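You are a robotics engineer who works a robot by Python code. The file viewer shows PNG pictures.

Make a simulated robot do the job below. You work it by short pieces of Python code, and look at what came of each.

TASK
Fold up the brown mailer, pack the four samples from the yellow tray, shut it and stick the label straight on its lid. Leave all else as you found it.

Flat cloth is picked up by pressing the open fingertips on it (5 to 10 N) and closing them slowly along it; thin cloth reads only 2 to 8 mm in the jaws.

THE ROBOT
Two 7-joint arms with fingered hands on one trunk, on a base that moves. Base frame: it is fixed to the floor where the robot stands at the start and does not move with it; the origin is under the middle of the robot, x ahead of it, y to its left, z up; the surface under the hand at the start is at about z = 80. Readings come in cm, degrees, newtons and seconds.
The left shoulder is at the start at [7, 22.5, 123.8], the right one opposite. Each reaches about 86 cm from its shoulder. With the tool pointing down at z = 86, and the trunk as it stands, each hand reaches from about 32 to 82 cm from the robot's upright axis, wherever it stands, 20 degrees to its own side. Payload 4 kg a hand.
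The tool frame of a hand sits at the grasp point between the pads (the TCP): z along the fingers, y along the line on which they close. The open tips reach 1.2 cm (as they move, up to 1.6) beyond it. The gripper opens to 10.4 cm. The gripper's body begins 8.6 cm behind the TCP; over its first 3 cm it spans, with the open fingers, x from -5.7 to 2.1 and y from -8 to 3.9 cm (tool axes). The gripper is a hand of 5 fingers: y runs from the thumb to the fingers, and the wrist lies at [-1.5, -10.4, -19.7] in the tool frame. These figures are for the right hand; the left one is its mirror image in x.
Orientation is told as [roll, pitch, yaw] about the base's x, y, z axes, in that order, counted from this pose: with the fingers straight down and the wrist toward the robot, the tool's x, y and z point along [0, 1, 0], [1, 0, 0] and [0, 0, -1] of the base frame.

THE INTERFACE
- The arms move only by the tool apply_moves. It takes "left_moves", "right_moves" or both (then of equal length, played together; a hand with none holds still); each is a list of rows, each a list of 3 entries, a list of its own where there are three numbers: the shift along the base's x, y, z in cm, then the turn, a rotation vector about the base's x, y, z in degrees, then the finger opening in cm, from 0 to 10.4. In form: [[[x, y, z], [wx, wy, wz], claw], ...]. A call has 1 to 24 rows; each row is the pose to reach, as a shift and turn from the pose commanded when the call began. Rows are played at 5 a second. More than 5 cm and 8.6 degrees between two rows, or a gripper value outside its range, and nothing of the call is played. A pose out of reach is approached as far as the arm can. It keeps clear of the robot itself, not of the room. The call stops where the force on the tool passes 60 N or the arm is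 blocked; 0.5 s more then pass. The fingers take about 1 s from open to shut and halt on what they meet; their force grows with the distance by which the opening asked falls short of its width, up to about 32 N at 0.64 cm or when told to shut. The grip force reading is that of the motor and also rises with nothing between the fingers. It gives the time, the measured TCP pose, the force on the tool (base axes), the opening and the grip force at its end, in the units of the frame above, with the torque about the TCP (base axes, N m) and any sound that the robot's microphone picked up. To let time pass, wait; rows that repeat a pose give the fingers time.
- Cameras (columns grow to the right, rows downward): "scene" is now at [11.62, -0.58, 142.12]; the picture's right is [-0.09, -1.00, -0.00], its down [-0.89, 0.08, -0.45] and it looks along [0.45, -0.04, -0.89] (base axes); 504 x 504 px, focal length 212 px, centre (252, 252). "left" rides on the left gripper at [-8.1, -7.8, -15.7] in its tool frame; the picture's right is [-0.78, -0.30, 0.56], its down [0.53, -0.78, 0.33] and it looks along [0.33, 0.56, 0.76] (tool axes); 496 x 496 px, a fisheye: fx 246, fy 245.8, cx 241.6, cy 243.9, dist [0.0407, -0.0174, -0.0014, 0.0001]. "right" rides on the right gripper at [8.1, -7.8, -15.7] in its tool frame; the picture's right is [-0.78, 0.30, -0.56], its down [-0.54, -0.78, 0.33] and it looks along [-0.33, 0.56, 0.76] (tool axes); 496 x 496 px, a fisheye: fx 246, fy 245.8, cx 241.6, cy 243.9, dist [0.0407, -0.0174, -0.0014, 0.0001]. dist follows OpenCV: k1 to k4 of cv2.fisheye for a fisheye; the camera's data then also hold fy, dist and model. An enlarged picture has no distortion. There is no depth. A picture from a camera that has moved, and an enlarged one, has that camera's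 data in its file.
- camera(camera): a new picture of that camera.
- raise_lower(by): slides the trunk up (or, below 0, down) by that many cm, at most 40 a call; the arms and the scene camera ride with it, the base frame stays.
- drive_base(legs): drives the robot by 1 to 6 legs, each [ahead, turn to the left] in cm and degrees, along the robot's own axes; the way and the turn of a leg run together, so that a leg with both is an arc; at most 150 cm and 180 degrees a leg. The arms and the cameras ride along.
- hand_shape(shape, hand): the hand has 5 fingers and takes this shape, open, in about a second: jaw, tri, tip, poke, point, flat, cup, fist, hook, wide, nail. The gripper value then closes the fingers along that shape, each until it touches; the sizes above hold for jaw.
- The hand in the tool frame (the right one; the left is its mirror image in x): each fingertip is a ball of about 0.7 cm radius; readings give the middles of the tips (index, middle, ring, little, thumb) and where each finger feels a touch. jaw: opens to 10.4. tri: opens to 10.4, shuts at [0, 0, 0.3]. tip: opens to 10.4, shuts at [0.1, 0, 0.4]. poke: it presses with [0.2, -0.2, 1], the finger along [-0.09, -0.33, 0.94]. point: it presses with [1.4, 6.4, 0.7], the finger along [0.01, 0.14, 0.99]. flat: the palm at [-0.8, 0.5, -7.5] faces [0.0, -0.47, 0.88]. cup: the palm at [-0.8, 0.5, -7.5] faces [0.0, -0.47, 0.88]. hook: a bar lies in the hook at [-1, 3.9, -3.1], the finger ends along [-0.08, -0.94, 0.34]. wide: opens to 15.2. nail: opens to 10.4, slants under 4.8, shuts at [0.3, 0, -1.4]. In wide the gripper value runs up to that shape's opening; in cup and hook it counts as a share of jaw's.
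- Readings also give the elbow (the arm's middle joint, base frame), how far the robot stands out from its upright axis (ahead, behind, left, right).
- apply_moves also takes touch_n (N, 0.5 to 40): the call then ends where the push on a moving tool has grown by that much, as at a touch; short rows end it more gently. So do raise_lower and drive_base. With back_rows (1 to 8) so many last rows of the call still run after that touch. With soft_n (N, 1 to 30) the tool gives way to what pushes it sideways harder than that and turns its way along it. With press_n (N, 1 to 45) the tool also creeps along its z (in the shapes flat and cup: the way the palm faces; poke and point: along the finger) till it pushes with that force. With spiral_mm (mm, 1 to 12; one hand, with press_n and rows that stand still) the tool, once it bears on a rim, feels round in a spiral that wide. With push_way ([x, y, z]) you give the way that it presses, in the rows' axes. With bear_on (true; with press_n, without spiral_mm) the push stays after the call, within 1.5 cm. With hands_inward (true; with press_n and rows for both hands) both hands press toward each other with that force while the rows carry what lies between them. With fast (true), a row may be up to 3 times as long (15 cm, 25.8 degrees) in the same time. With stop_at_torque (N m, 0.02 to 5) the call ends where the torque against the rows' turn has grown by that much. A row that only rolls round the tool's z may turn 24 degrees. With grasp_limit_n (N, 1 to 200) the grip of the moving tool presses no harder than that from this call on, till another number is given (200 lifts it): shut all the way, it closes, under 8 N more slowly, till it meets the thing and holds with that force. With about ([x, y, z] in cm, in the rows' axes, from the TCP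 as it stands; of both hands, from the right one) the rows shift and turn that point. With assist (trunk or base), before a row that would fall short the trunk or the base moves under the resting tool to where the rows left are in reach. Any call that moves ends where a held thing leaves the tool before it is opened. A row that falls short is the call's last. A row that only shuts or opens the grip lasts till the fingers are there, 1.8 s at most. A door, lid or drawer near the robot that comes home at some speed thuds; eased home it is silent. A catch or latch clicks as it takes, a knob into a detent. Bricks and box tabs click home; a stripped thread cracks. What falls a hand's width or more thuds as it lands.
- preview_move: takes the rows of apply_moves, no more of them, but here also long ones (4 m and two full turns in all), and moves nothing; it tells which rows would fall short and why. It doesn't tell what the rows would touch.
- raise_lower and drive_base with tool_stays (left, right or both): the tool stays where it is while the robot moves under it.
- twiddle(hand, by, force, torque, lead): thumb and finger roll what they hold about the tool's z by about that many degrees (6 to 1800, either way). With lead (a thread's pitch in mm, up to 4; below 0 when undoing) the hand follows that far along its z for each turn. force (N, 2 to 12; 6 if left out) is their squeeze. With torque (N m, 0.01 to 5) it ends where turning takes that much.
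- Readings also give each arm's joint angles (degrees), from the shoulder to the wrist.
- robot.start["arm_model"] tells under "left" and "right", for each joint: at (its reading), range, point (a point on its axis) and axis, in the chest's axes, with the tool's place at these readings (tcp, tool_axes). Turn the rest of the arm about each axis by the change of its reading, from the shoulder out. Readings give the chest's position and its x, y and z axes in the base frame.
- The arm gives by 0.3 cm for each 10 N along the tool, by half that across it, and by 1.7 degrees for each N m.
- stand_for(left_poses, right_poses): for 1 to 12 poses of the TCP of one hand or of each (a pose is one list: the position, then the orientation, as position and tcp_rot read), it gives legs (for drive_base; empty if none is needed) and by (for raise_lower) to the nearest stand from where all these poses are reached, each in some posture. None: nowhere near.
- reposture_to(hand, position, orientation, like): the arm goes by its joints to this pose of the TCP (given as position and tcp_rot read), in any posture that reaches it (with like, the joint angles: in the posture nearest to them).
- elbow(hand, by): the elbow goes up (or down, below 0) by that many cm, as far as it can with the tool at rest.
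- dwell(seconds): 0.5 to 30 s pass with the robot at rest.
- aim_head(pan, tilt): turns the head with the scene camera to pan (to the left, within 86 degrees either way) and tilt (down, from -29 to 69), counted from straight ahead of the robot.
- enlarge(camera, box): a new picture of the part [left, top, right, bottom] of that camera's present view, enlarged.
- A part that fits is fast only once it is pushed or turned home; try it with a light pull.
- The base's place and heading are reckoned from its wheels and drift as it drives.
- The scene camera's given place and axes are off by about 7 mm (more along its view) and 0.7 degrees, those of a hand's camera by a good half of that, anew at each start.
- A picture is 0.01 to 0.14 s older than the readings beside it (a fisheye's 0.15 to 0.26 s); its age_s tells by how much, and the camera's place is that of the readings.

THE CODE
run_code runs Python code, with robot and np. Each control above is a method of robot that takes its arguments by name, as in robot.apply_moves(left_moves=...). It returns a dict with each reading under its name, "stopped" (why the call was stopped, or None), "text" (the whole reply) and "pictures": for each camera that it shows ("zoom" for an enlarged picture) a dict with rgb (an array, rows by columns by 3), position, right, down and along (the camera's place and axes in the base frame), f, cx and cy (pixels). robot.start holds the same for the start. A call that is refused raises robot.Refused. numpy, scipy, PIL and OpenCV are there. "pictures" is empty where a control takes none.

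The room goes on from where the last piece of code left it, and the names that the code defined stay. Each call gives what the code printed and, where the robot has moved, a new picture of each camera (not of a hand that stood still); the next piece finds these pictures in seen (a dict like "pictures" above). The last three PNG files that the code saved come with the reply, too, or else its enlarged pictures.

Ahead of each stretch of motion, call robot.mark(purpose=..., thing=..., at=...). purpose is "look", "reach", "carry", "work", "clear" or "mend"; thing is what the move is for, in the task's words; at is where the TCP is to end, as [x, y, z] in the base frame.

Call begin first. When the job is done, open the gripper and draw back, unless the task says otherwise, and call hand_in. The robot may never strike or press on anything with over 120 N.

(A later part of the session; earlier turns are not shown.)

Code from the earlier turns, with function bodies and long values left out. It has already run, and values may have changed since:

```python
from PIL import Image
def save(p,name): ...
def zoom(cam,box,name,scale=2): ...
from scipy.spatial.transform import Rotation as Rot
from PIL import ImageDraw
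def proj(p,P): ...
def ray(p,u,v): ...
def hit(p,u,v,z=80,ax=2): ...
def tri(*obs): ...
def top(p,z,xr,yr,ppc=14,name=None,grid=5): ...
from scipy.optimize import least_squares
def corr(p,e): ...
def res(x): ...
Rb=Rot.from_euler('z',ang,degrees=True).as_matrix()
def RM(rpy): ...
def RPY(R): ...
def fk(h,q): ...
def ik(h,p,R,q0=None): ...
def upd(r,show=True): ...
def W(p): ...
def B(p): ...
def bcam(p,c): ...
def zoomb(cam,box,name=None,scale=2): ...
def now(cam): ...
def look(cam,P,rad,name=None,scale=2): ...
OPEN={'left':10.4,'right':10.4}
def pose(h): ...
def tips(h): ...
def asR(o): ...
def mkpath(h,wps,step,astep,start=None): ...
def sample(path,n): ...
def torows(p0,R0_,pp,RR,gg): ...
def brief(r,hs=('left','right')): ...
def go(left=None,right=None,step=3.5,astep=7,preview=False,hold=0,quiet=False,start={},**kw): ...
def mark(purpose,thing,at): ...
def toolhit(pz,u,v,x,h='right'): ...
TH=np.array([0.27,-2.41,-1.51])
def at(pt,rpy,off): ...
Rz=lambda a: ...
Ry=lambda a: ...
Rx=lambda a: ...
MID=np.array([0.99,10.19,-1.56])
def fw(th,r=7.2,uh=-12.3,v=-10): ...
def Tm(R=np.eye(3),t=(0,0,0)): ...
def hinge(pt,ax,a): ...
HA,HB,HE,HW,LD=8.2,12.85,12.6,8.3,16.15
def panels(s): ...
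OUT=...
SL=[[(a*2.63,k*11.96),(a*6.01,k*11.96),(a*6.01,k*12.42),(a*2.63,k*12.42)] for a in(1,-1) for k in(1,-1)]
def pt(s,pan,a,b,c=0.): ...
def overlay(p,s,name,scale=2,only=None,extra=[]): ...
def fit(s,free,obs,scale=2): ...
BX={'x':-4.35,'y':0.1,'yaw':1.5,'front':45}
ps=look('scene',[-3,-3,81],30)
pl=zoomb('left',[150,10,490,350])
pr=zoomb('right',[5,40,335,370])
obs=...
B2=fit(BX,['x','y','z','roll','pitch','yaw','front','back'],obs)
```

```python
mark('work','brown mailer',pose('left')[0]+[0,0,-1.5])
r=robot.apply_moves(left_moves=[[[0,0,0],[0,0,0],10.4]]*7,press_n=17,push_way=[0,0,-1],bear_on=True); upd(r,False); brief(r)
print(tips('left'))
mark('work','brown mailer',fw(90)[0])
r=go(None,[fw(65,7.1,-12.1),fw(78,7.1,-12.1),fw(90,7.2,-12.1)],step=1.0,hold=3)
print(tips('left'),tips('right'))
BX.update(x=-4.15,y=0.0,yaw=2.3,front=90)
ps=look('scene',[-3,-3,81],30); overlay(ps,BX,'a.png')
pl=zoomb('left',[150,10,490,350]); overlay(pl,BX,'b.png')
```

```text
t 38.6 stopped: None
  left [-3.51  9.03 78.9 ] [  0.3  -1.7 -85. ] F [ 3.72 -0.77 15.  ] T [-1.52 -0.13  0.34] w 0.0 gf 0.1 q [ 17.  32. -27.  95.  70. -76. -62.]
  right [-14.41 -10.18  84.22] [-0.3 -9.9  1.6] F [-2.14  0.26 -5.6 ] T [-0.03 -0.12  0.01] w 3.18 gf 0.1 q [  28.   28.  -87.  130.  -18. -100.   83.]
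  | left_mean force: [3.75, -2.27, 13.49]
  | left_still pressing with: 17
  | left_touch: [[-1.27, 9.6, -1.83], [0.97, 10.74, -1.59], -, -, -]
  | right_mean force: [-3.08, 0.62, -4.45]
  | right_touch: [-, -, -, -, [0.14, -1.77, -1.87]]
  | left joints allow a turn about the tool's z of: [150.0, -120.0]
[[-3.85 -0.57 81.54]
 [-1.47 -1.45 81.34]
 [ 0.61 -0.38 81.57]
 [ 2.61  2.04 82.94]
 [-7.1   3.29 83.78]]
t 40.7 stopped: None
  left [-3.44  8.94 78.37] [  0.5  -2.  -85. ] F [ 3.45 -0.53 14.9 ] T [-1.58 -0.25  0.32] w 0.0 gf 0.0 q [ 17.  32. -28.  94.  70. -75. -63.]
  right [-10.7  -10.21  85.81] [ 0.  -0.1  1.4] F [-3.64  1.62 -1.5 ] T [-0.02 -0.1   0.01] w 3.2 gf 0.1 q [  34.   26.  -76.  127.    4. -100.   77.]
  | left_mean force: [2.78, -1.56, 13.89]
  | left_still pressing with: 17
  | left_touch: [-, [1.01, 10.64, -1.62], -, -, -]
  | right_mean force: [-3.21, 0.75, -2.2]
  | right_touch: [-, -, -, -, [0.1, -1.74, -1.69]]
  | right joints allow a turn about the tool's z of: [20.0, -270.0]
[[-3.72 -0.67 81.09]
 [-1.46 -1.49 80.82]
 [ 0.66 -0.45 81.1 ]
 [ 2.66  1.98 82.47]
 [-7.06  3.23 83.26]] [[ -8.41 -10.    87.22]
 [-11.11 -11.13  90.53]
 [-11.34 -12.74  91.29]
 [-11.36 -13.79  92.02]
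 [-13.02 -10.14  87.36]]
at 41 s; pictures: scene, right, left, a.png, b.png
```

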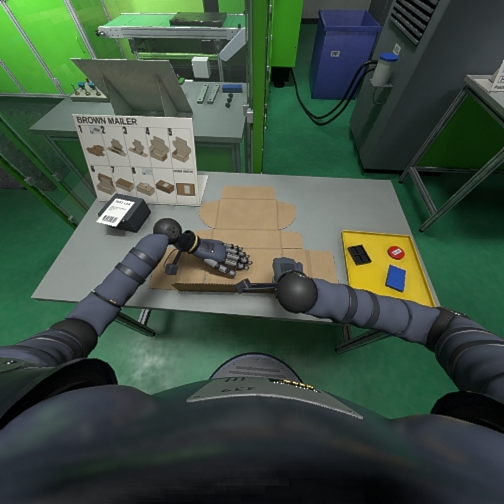

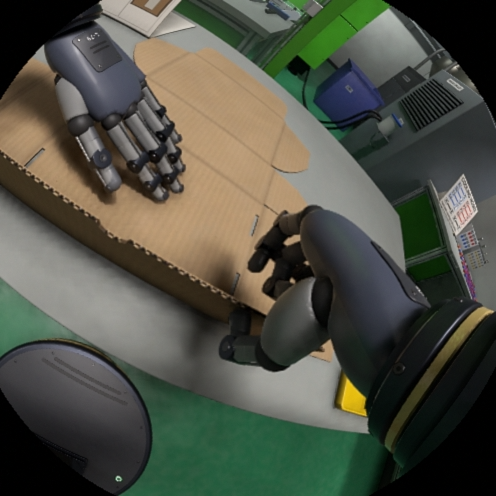

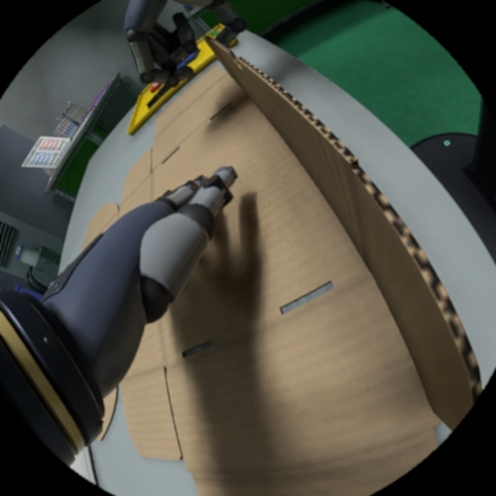

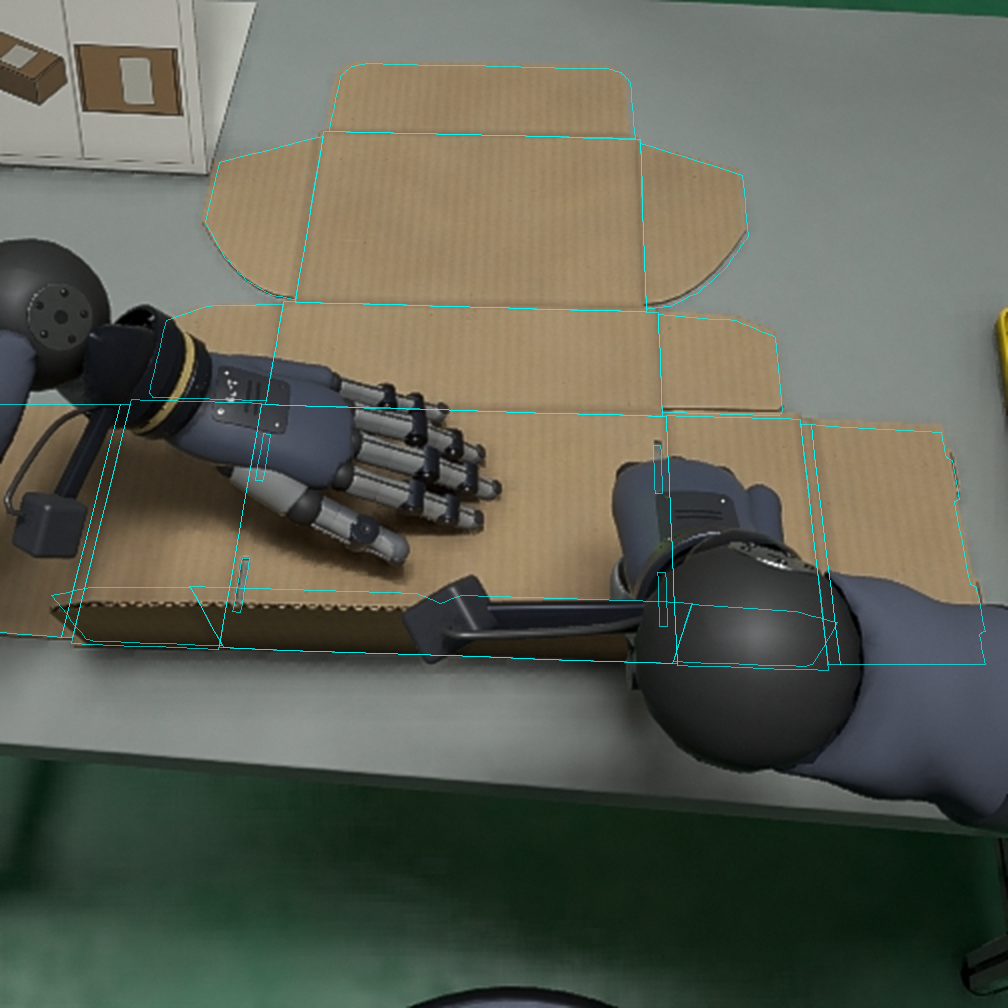

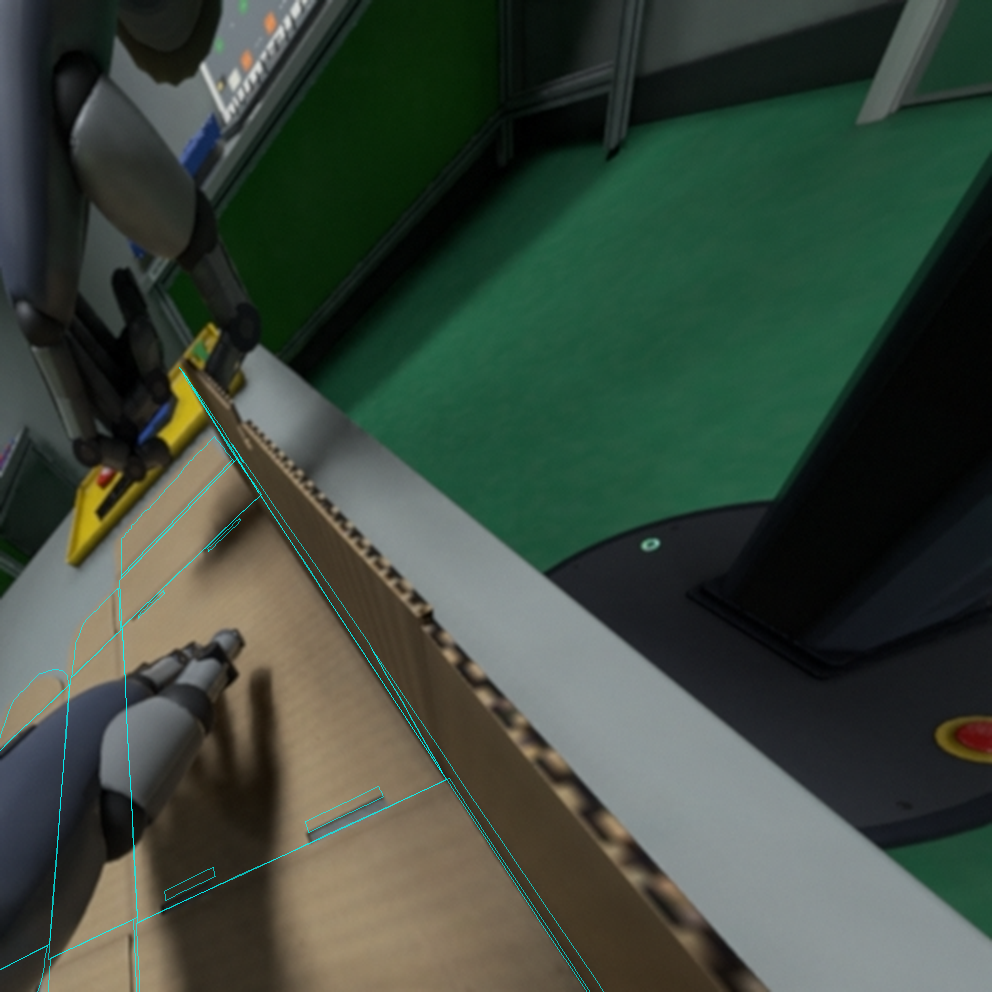

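```python
mark('work','brown mailer',fw(120,7.2,-12.1)[0])
r=go(None,[fw(100,7.2,-12.1),fw(110,7.2,-12.1),fw(120,7.2,-12.1)],step=1.0,hold=3)
print(tips('right'))
BX.update(front=115)
ps=look('scene',[-8,0,83],22); overlay(ps,BX,'a.png')
pr=zoomb('right',[5,60,305,360]); overlay(pr,BX,'b.png')
```

```text
t 42.5 stopped: None
  left [-3.69  9.11 78.19] [  0.7  -2.3 -85.1] F [ 2.2   0.28 16.6 ] T [-1.76 -0.3   0.27] w 0.0 gf 0.1 q [ 16.  32. -27.  94.  70. -75. -63.]
  right [ -6.76 -10.05  85.4 ] [0.2 0.  1.5] F [-3.71 -0.06 -0.6 ] T [-0.03 -0.04 -0.02] w 3.27 gf 0.0 q [ 36.  26. -72. 121.   7. -95.  74.]
  | left_mean force: [2.63, -1.21, 16.54]
  | left_still pressing with: 17
  | left_touch: [-, [1.01, 10.73, -1.61], -, -, -]
  | right_mean force: [-3.4, 1.02, 0.24]
  | right_touch: [-, -, -, -, [-0.18, -1.82, -0.82]]
  | right joints allow a turn about the tool's z of: [30.0, -250.0]
[[ -4.48  -9.84  86.81]
 [ -7.17 -10.99  90.12]
 [ -7.4  -12.6   90.87]
 [ -7.41 -13.66  91.6 ]
 [ -9.15 -10.04  87.04]]
at 43 s; pictures: scene, right, a.png, b.png
```

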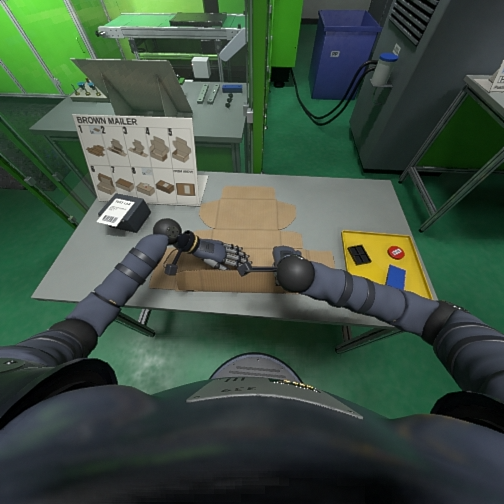

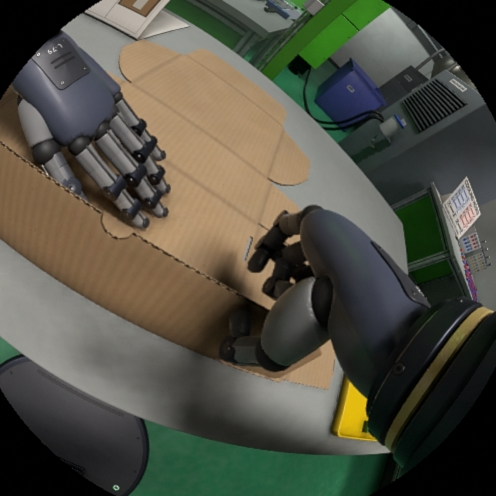

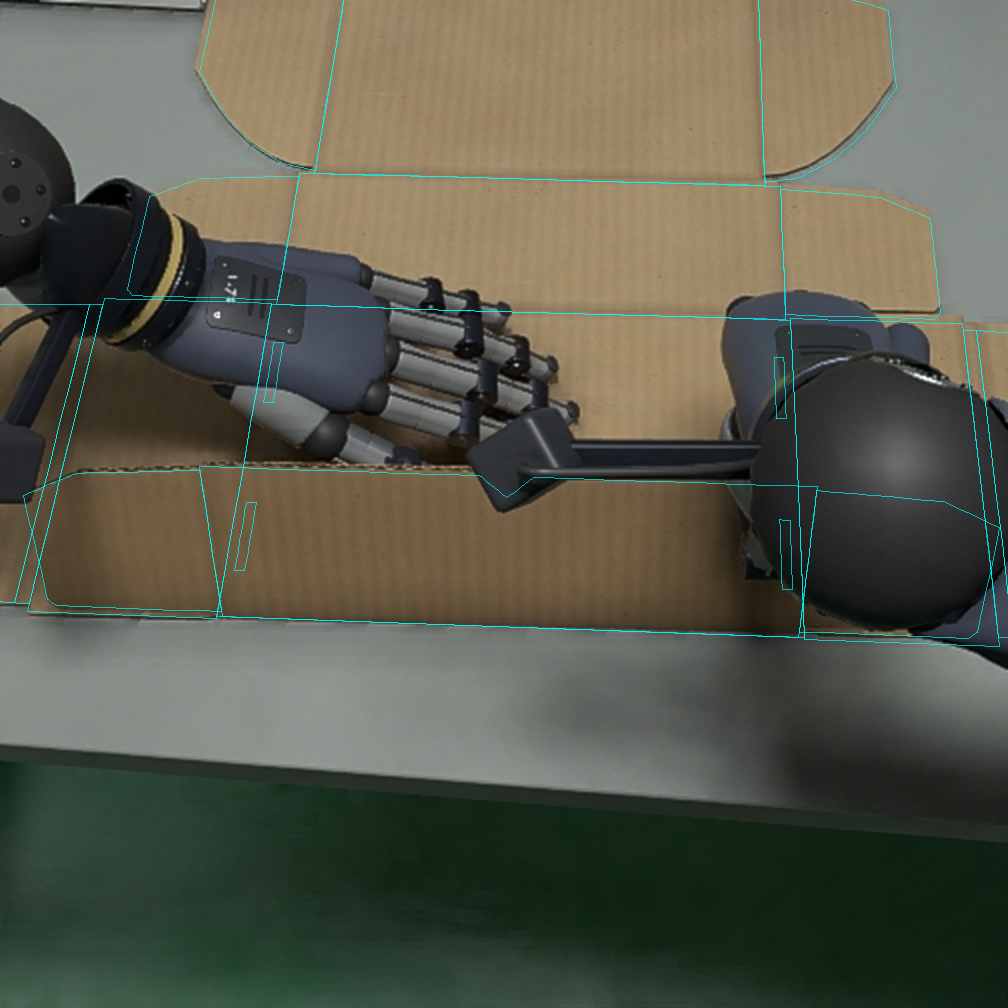

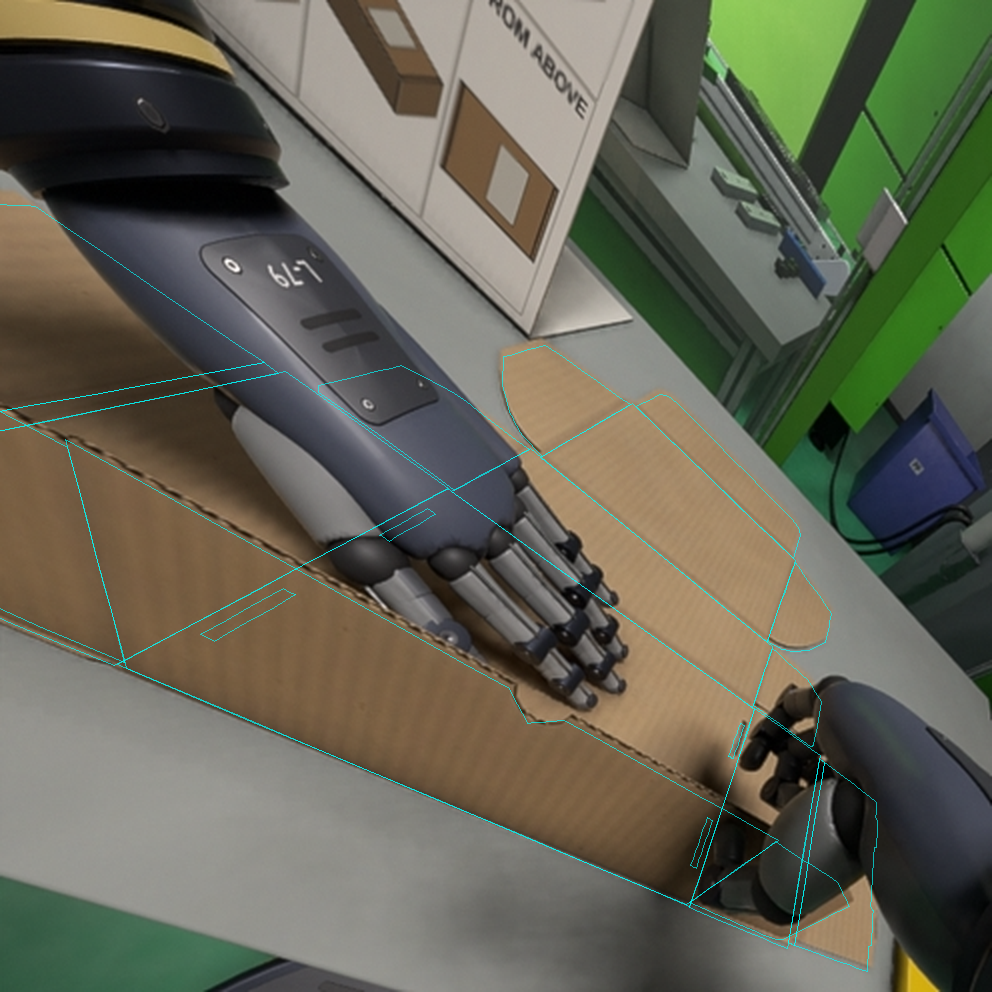

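```python
mark('clear','brown mailer',fw(86,7.2,-12.1)[0])
r=go(None,[fw(103,7.3,-12.1),fw(86,7.3,-12.1)],step=1.2,hold=3)
print(tips('right'))
BX.update(front=90)
ps=look('scene',[-8,0,83],22); overlay(ps,BX,'a.png')
pr=zoomb('right',[5,60,305,360]); overlay(pr,BX,'b.png')
```

```text
t 44.8 stopped: None
  left [-3.46  8.96 78.24] [  0.6  -2.4 -85.2] F [ 2.25 -1.06 17.5 ] T [-1.82 -0.27  0.26] w 0.0 gf 0.0 q [ 16.  32. -27.  94.  70. -74. -64.]
  right [-10.83 -10.47  85.68] [ 0.2 -0.5  1.3] F [-2.15  0.67  0.3 ] T [-0.02 -0.01  0.  ] w 3.21 gf 0.0 q [ 33.  27. -76. 127.   2. -99.  77.]
  | left_mean force: [1.87, -1.39, 17.31]
  | left_still pressing with: 17
  | left_touch: [-, [1.15, 10.59, -1.6], -, -, -]
  | right_mean force: [-1.25, 0.02, 0.3]
  | right_touch: [-, -, -, -, [0.27, -1.84, -1.6]]
  | right joints allow a turn about the tool's z of: [20.0, -270.0]
[[ -8.56 -10.27  87.11]
 [-11.28 -11.41  90.39]
 [-11.52 -13.03  91.14]
 [-11.54 -14.08  91.87]
 [-13.27 -10.35  87.14]]
at 45 s; pictures: scene, right, a.png, b.png
```

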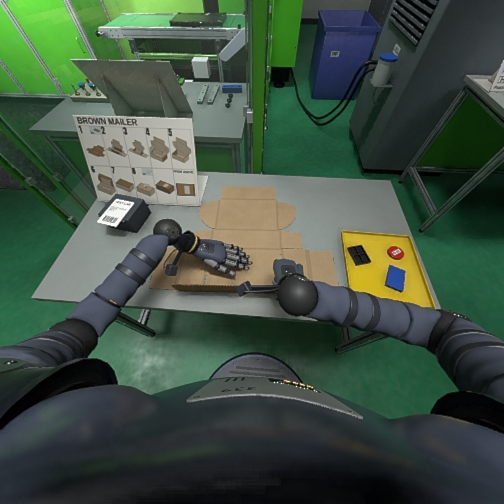

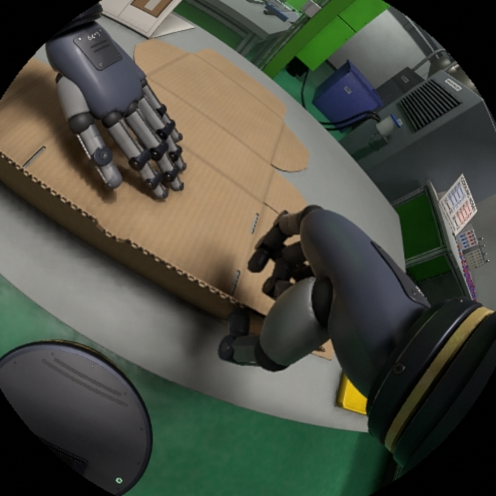

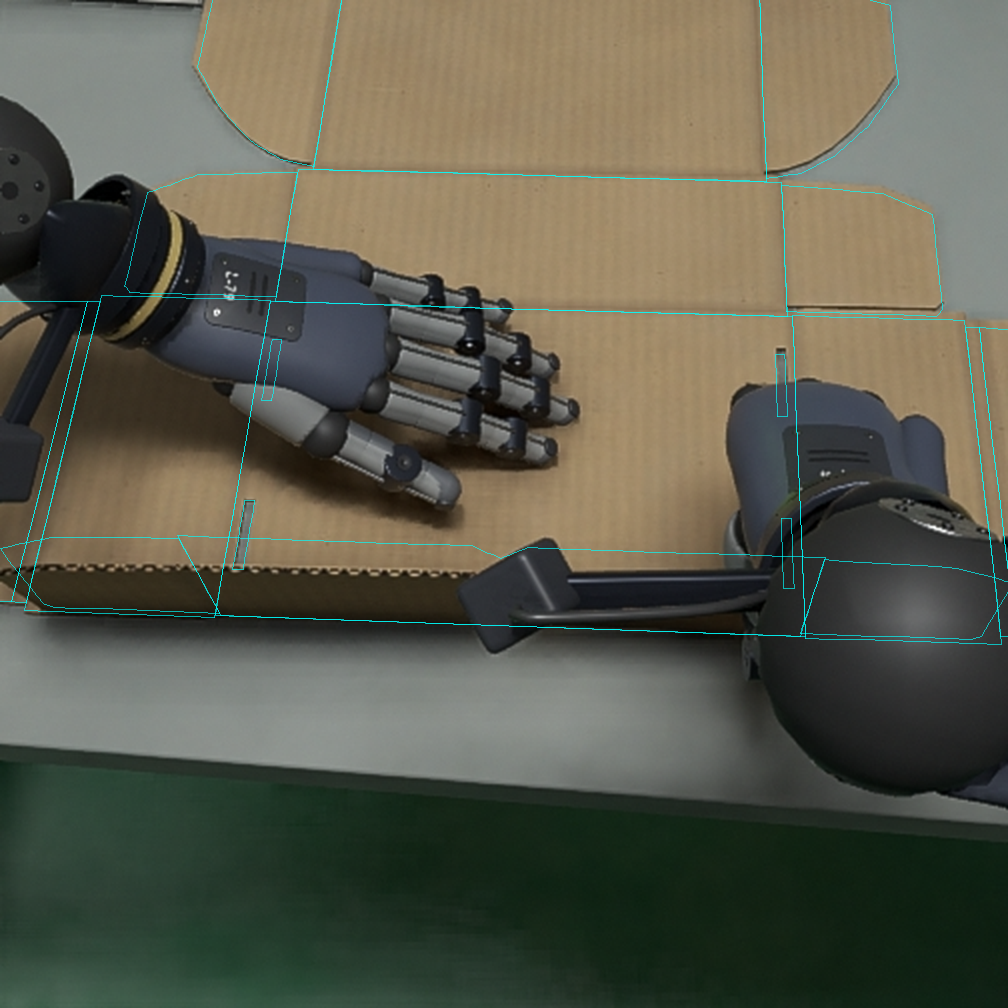

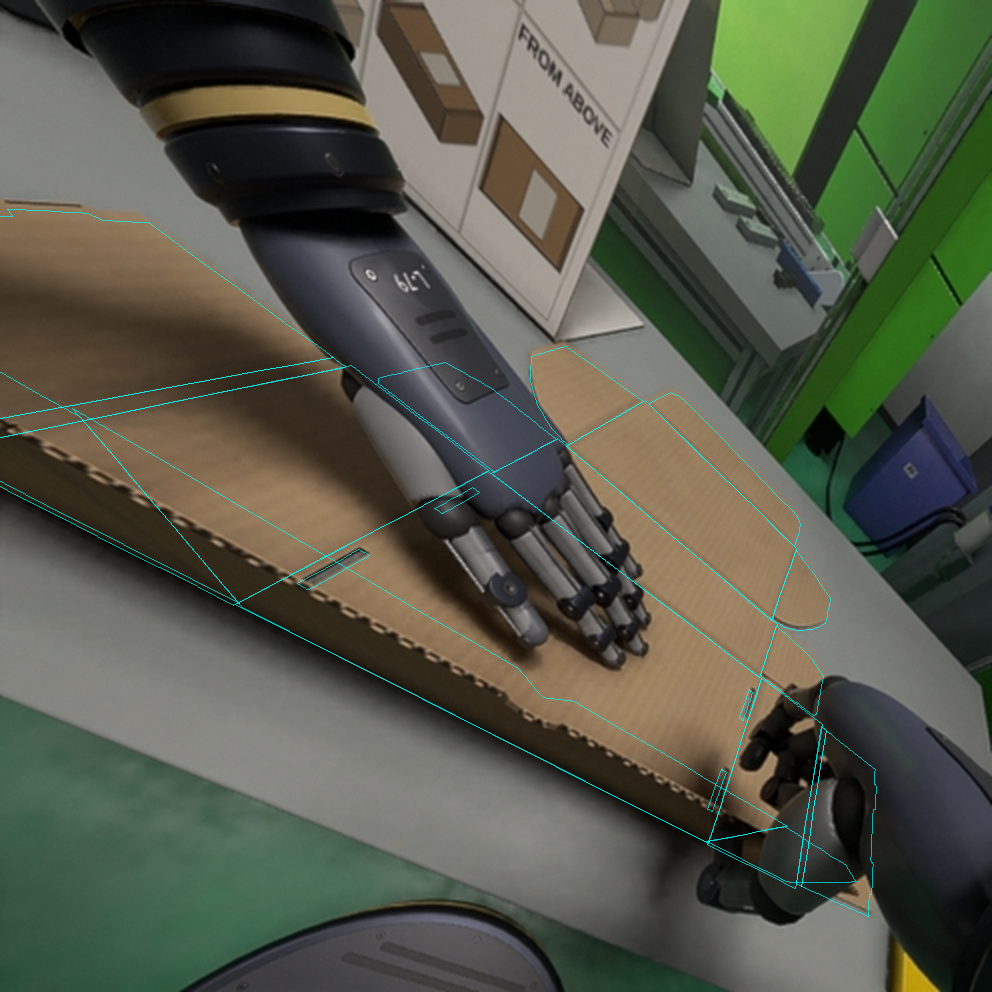

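```python
mark('work','brown mailer',fw(64,7.3,-12.1)[0])
r=go(None,[fw(75,7.3,-12.1),fw(62,7.3,-12.1)],step=1.5,hold=2)
p,R=pose('left')
pl_=at([3.4,-1.3,80.9],RM([0,0,-88]),MID)
mark('reach','brown mailer',pl_)
r=go([(p+[0.2,0,2.4],RM([0,0,-86])),(pl_+[-0.4,0,1.2],RM([0,0,-88])),(pl_+[0,0,-0.1],None)],None,step=2,quiet=True)
r=robot.apply_moves(left_moves=[[[0,0,0],[0,0,0],10.4]]*6,press_n=13,push_way=[0,0,-1],bear_on=True); upd(r,False); brief(r)
print(tips('left'),tips('right'))
BX.update(front=60)
ps=look('scene',[-8,0,83],22); overlay(ps,BX,'a.png')
pr=zoomb('right',[5,60,305,360]); overlay(pr,BX,'b.png')
```

```text
t 45.7 stopped: None
  left [-3.41  8.96 78.23] [  0.6  -2.4 -85.2] F [ 2.08 -1.2  17.6 ] T [-1.85 -0.27  0.22] w 0.0 gf 0.1 q [ 16.  32. -27.  94.  70. -75. -64.]
  right [-13.41  -9.94  85.01] [ 0.  -7.9  1.4] F [-0.08 -0.85 -0.4 ] T [-0.01 -0.02 -0.02] w 3.26 gf 0.1 q [  30.   27.  -84.  130.  -12. -100.   82.]
  | left_mean force: [2.59, -1.89, 17.82]
  | left_still pressing with: 17
  | left_touch: [-, [1.0, 10.56, -1.57], -, -, -]
  | right_mean force: [-0.47, 0.38, -0.12]
  | right joints allow a turn about the tool's z of: [50.0, -310.0]
t 48.9 stopped: None
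  left [ 1.68  9.07 78.92] [ -0.5   1.4 -89.1] F [-1.29  2.14 12.8 ] T [-1.39 -0.21 -0.25] w 0.0 gf 0.1 q [ 28.  27. -31.  81.  69. -80. -68.]
  right [-13.52  -9.88  84.95] [-0.1 -7.8  1.4] F [-0.95  0.06  1.  ] T [0.01 0.   0.02] w 3.27 gf 0.1 q [  30.   27.  -84.  130.  -12. -100.   82.]
  | left_mean force: [-2.99, 2.65, 11.77]
  | left_still pressing with: 13
  | left_touch: [-, [1.22, 10.74, -1.61], -, -, -]
  | right_mean force: [-0.03, -0.08, 0.01]
  | left joints allow a turn about the tool's z of: [130.0, -130.0]
[[ 0.68 -0.59 81.11]
 [ 3.06 -1.82 80.78]
 [ 5.15 -0.72 81.01]
 [ 7.34  1.47 82.47]
 [-2.24  3.35 83.56]] [[-11.45  -9.68  86.66]
 [-14.57 -10.81  89.57]
 [-14.9  -12.43  90.29]
 [-15.01 -13.48  91.01]
 [-16.13  -9.77  86.09]]
at 49 s; pictures: scene, right, left, a.png, b.png
```

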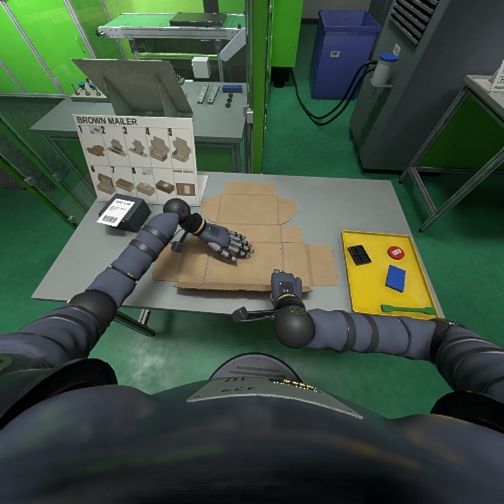

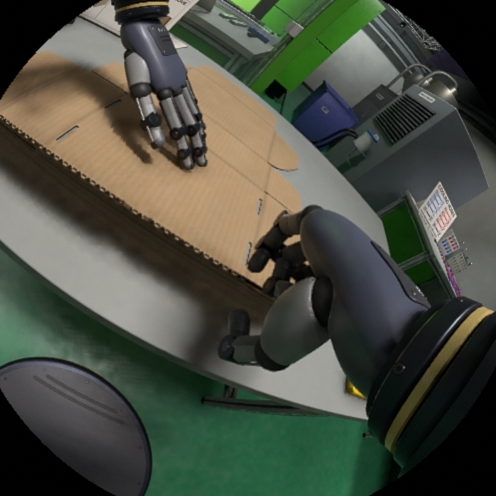

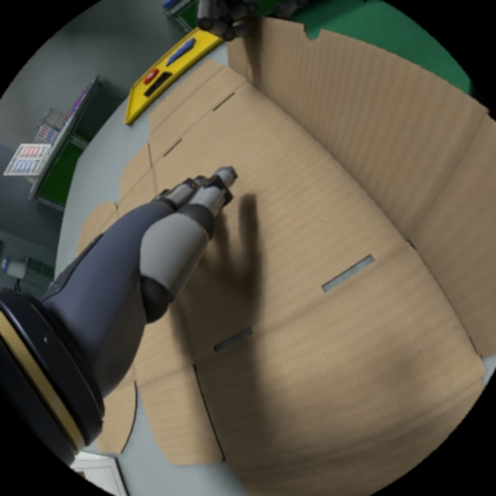

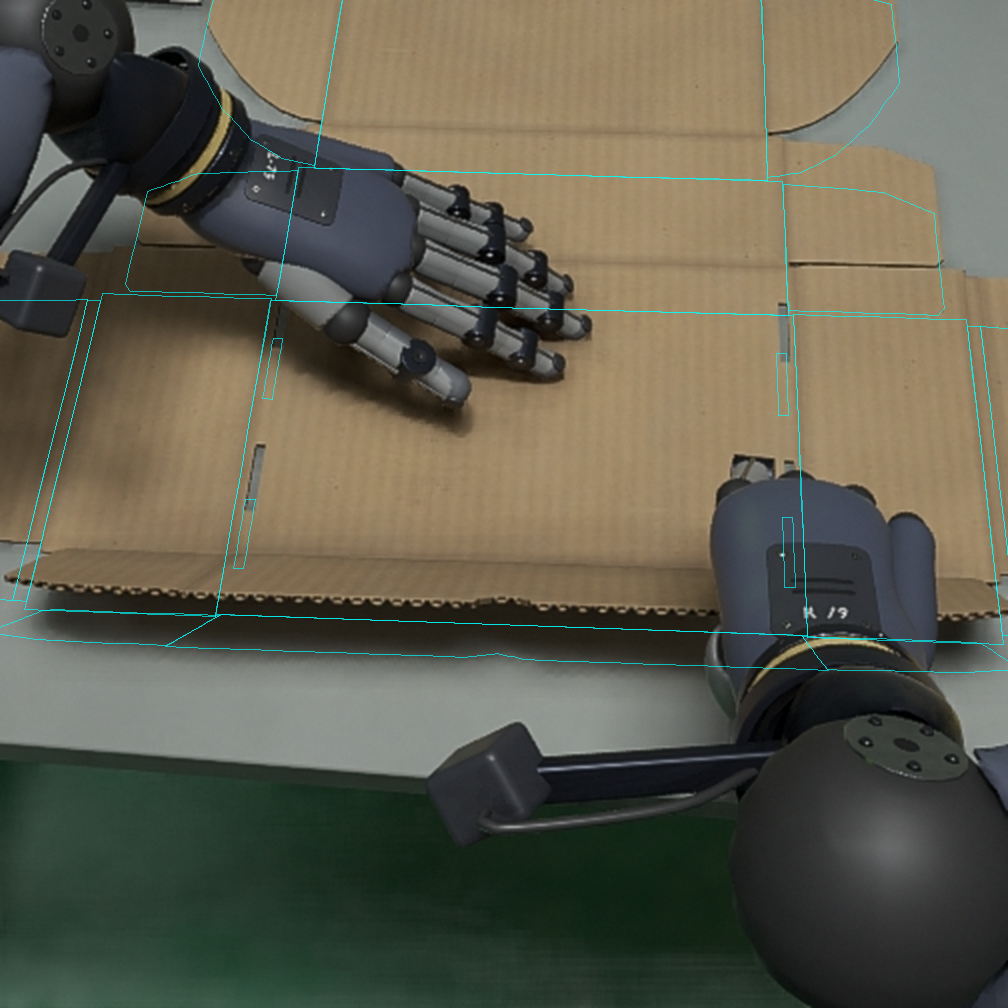

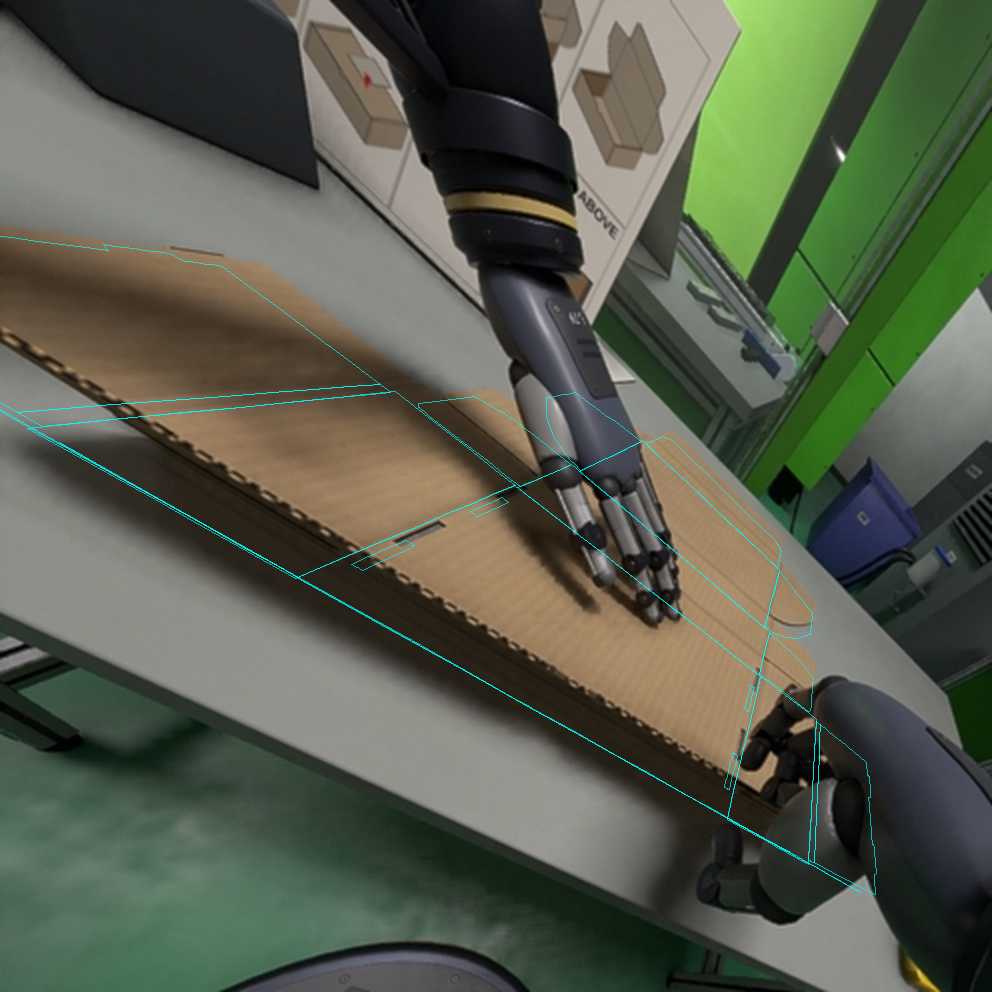

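```python
obs=[(ps,'floor',-2.63,12.2,260,445),(ps,'floor',-6,12.2,250,509),(ps,'floor',6,-12.2,783,303),(ps,'floor',2.63,-12.2,785,360),(ps,'back',8.5,-12.6,790,263),(ps,'lid',16.7,-11.8,767,132),(ps,'lid',16.7,11.8,321,122),(ps,'wingR',23.4,-19.1,895,44),
(ps,'front',-16.5,1.1,478,602),(ps,'front',-16.5,-1.1,532,603),(ps,'feL',-14.68,20.22,4,577),(pr,'floor',-6,12.2,396,541),(pr,'floor',-2.63,12.2,445,523)]
BX=fit(BX,['x','y','yaw','front'],obs)
overlay(ps,BX,'a.png'); overlay(pr,BX,'b.png')
```

```text
{'x': -1.29, 'y': 0.12, 'yaw': 2.39, 'front': 56.02} res cm [0.05 0.08 0.18 0.2  0.21 0.15 0.06 0.04 0.25 0.16 0.04 0.75 0.35]
at 49 s; pictures: a.png, b.png
```

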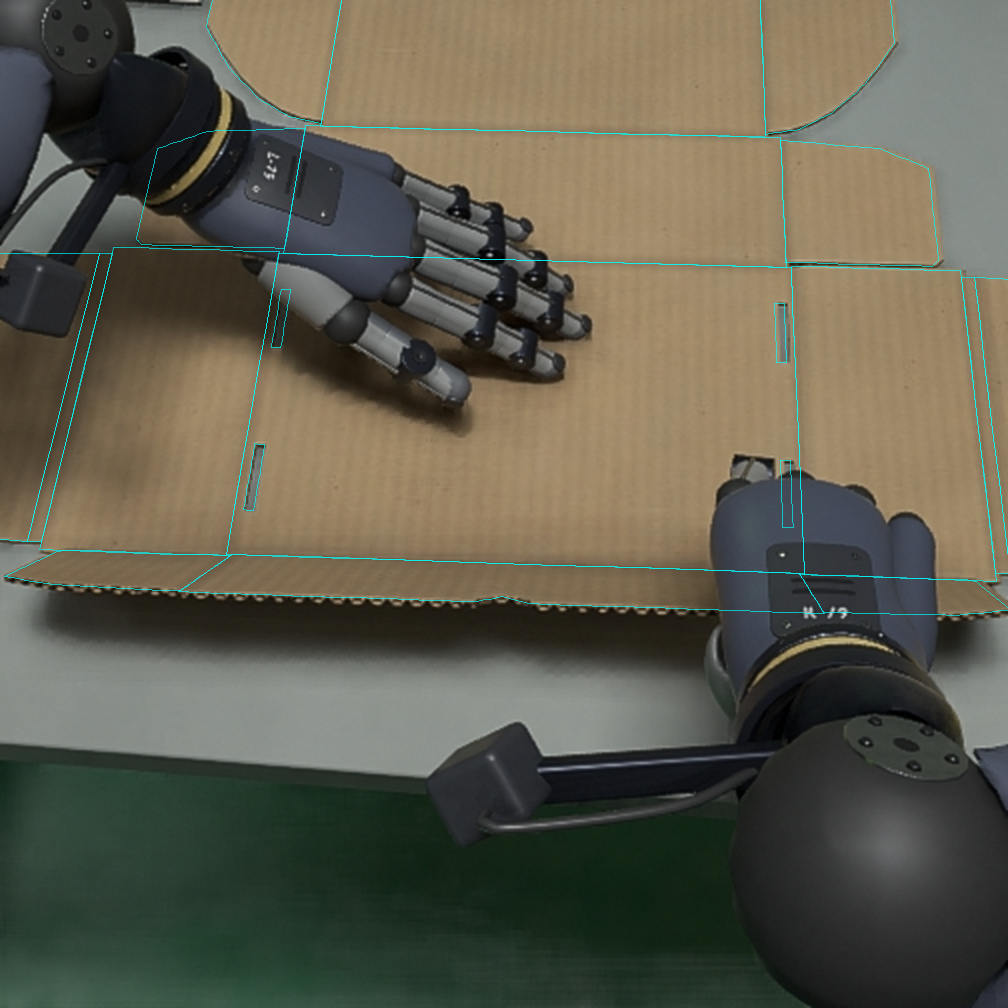

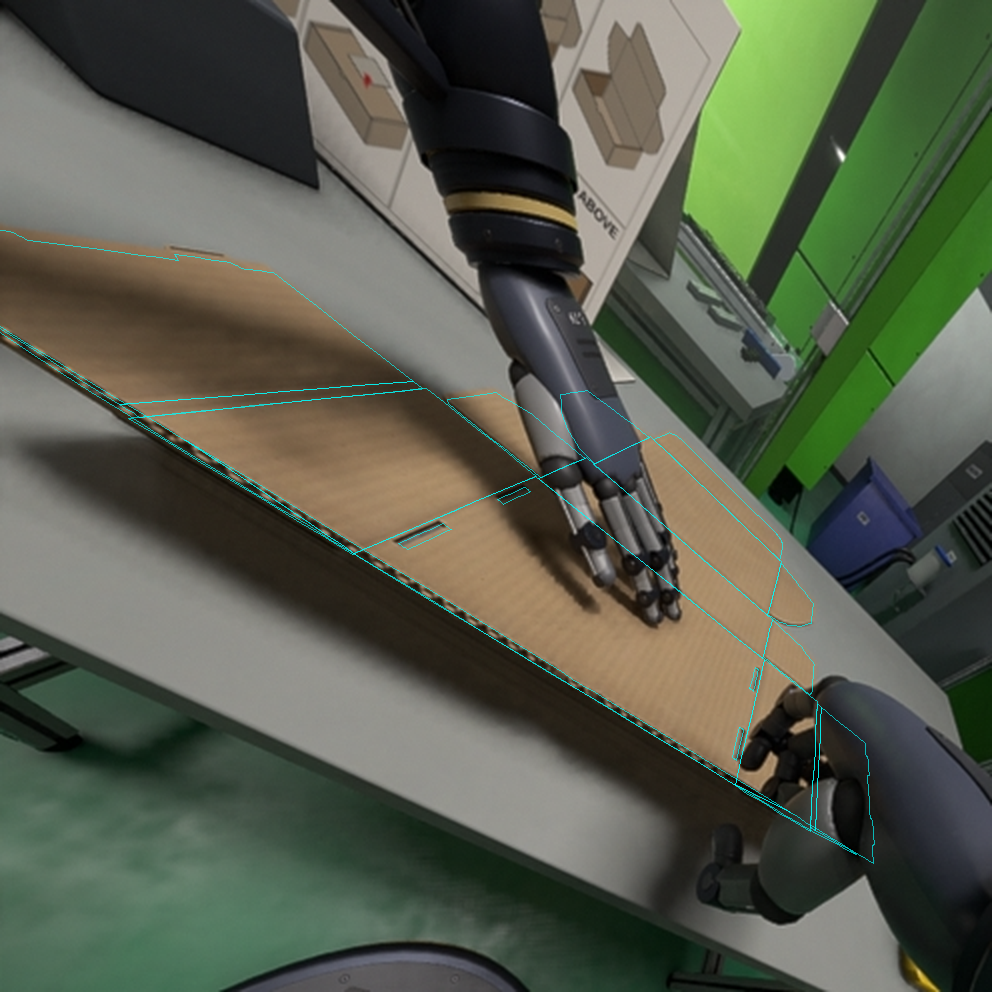

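```python
def lift(h,d,**kw):
    p,R=pose(h); return go(**{h:[(p+np.array(d,float),None)]},step=1.8,quiet=True,**kw)
def press(h,n,rows=6,way=(0,0,-1),**kw):
    r=robot.apply_moves(**{h+'_moves':[[[0,0,0],[0,0,0],OPEN[h]]]*rows},press_n=n,push_way=[float(x) for x in Rb@np.array(way,float)],bear_on=True,**kw); upd(r,False); brief(r,[h]); return r
RL=RM([0,0,-88]); pl_=at([6.2,-1.3,80.85],RL,MID)
mark('reach','brown mailer',pl_)
lift('left',[0,0,2.8])
r=go([(pl_+[-0.3,0,1.0],RL),(pl_,None)],None,step=1.6,quiet=True)
press('left',12)
print(tips('left'))
ps=look('scene',[-2,0,83],22); overlay(ps,BX,'a.png')
```

```text
t 52.6 stopped: None
  left [ 4.94  8.79 78.08] [  0.8  -2.  -88.1] F [-1.02  1.49  8.5 ] T [-1.09 -0.17  0.01] w 0.0 gf 0.0 q [ 32.  24. -30.  71.  71. -78. -74.]
  | left_mean force: [0.13, 1.9, 5.28]
  | left_still pressing with: 12
  | left_touch: [-, [1.07, 10.71, -1.8], -, -, -]
  | right_mean force: [0.04, -0.21, 0.18]
  | left joints allow a turn about the tool's z of: [110.0, -130.0]
[[ 4.   -0.85 81.06]
 [ 6.35 -1.88 80.69]
 [ 8.46 -0.74 80.84]
 [10.63  1.51 82.21]
 [ 0.99  3.28 82.95]]
at 53 s; pictures: scene, left, a.png
```

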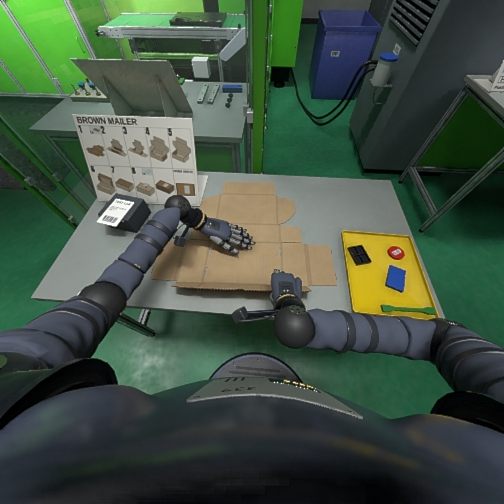

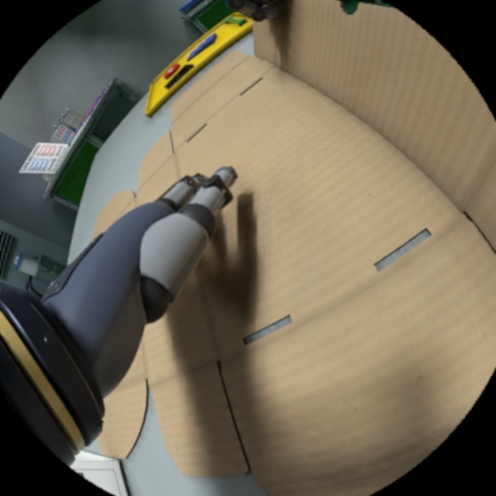

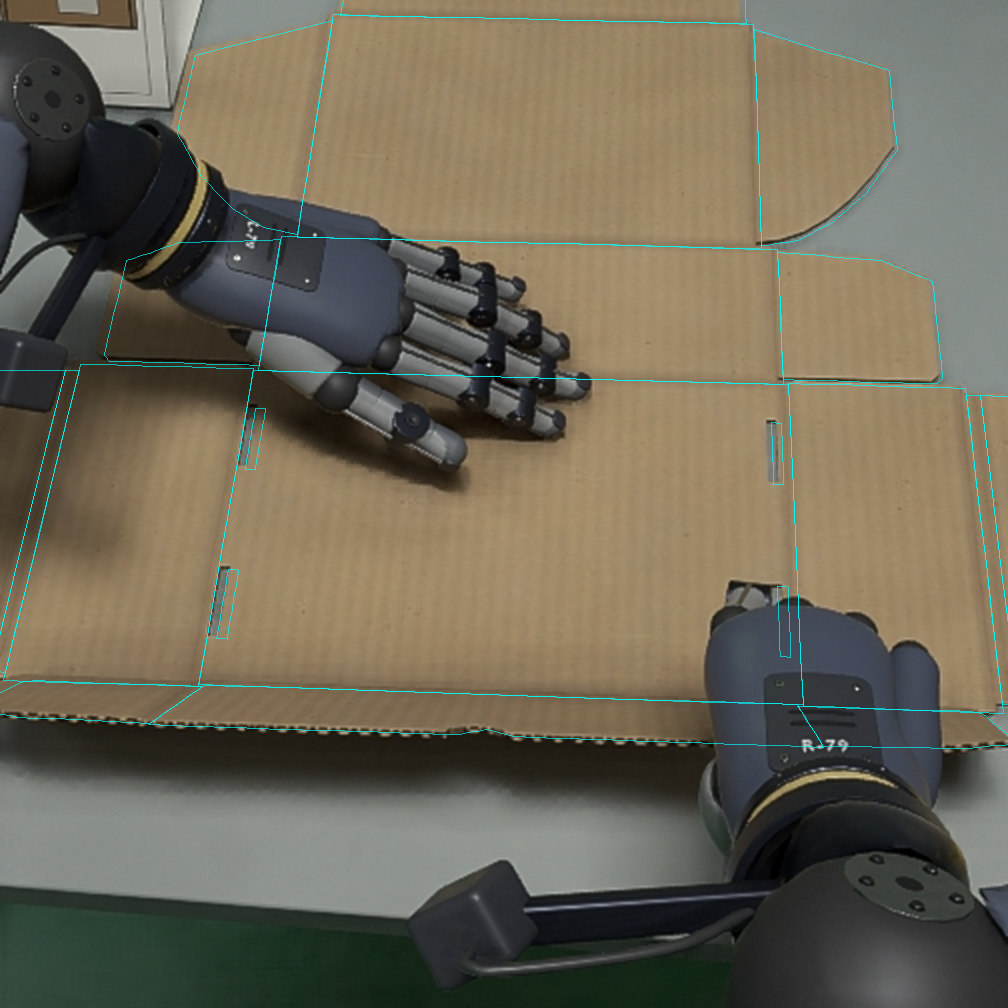

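```python
uh=-9.03
mark('work','brown mailer',fw(156,7.0,uh)[0])
r=go(None,[fw(t,7.0,uh) for t in (60,75,90,105,120,132,144,156)],step=1.4,hold=3)
BX.update(y=0.3,x=-1.22,front=150)
ps=look('scene',[-2,0,83],22); overlay(ps,BX,'a.png')
pl=zoomb('left',[150,10,490,350]); overlay(pl,BX,'b.png')
```

```text
t 55.9 stopped: None
  left [ 5.12  8.58 78.17] [  1.1  -2.6 -87.4] F [ 4.16 -0.86 12.4 ] T [-1.21 -0.12  0.43] w 9.61 gf 0.1 q [ 32.  24. -30.  71.  72. -77. -74.]
  right [ -0.91 -10.41  83.03] [ 0.  -0.2  1.8] F [-11.19  -2.67  15.1 ] T [-0.01  0.2   0.01] w 3.39 gf 0.1 q [ 40.  25. -72. 108.  10. -84.  71.]
  | left_mean force: [3.4, -1.48, 12.31]
  | left_still pressing with: 12
  | left_touch: [[-1.19, 9.47, -1.82], [1.23, 10.74, -1.71], -, -, -]
  | right_mean force: [-11.75, 0.74, 14.34]
  | right_touch: [-, -, -, -, [-0.31, -1.81, -1.02]]
  | right joints allow a turn about the tool's z of: [50.0, -230.0]
at 56 s; pictures: scene, right, left, a.png, b.png
```

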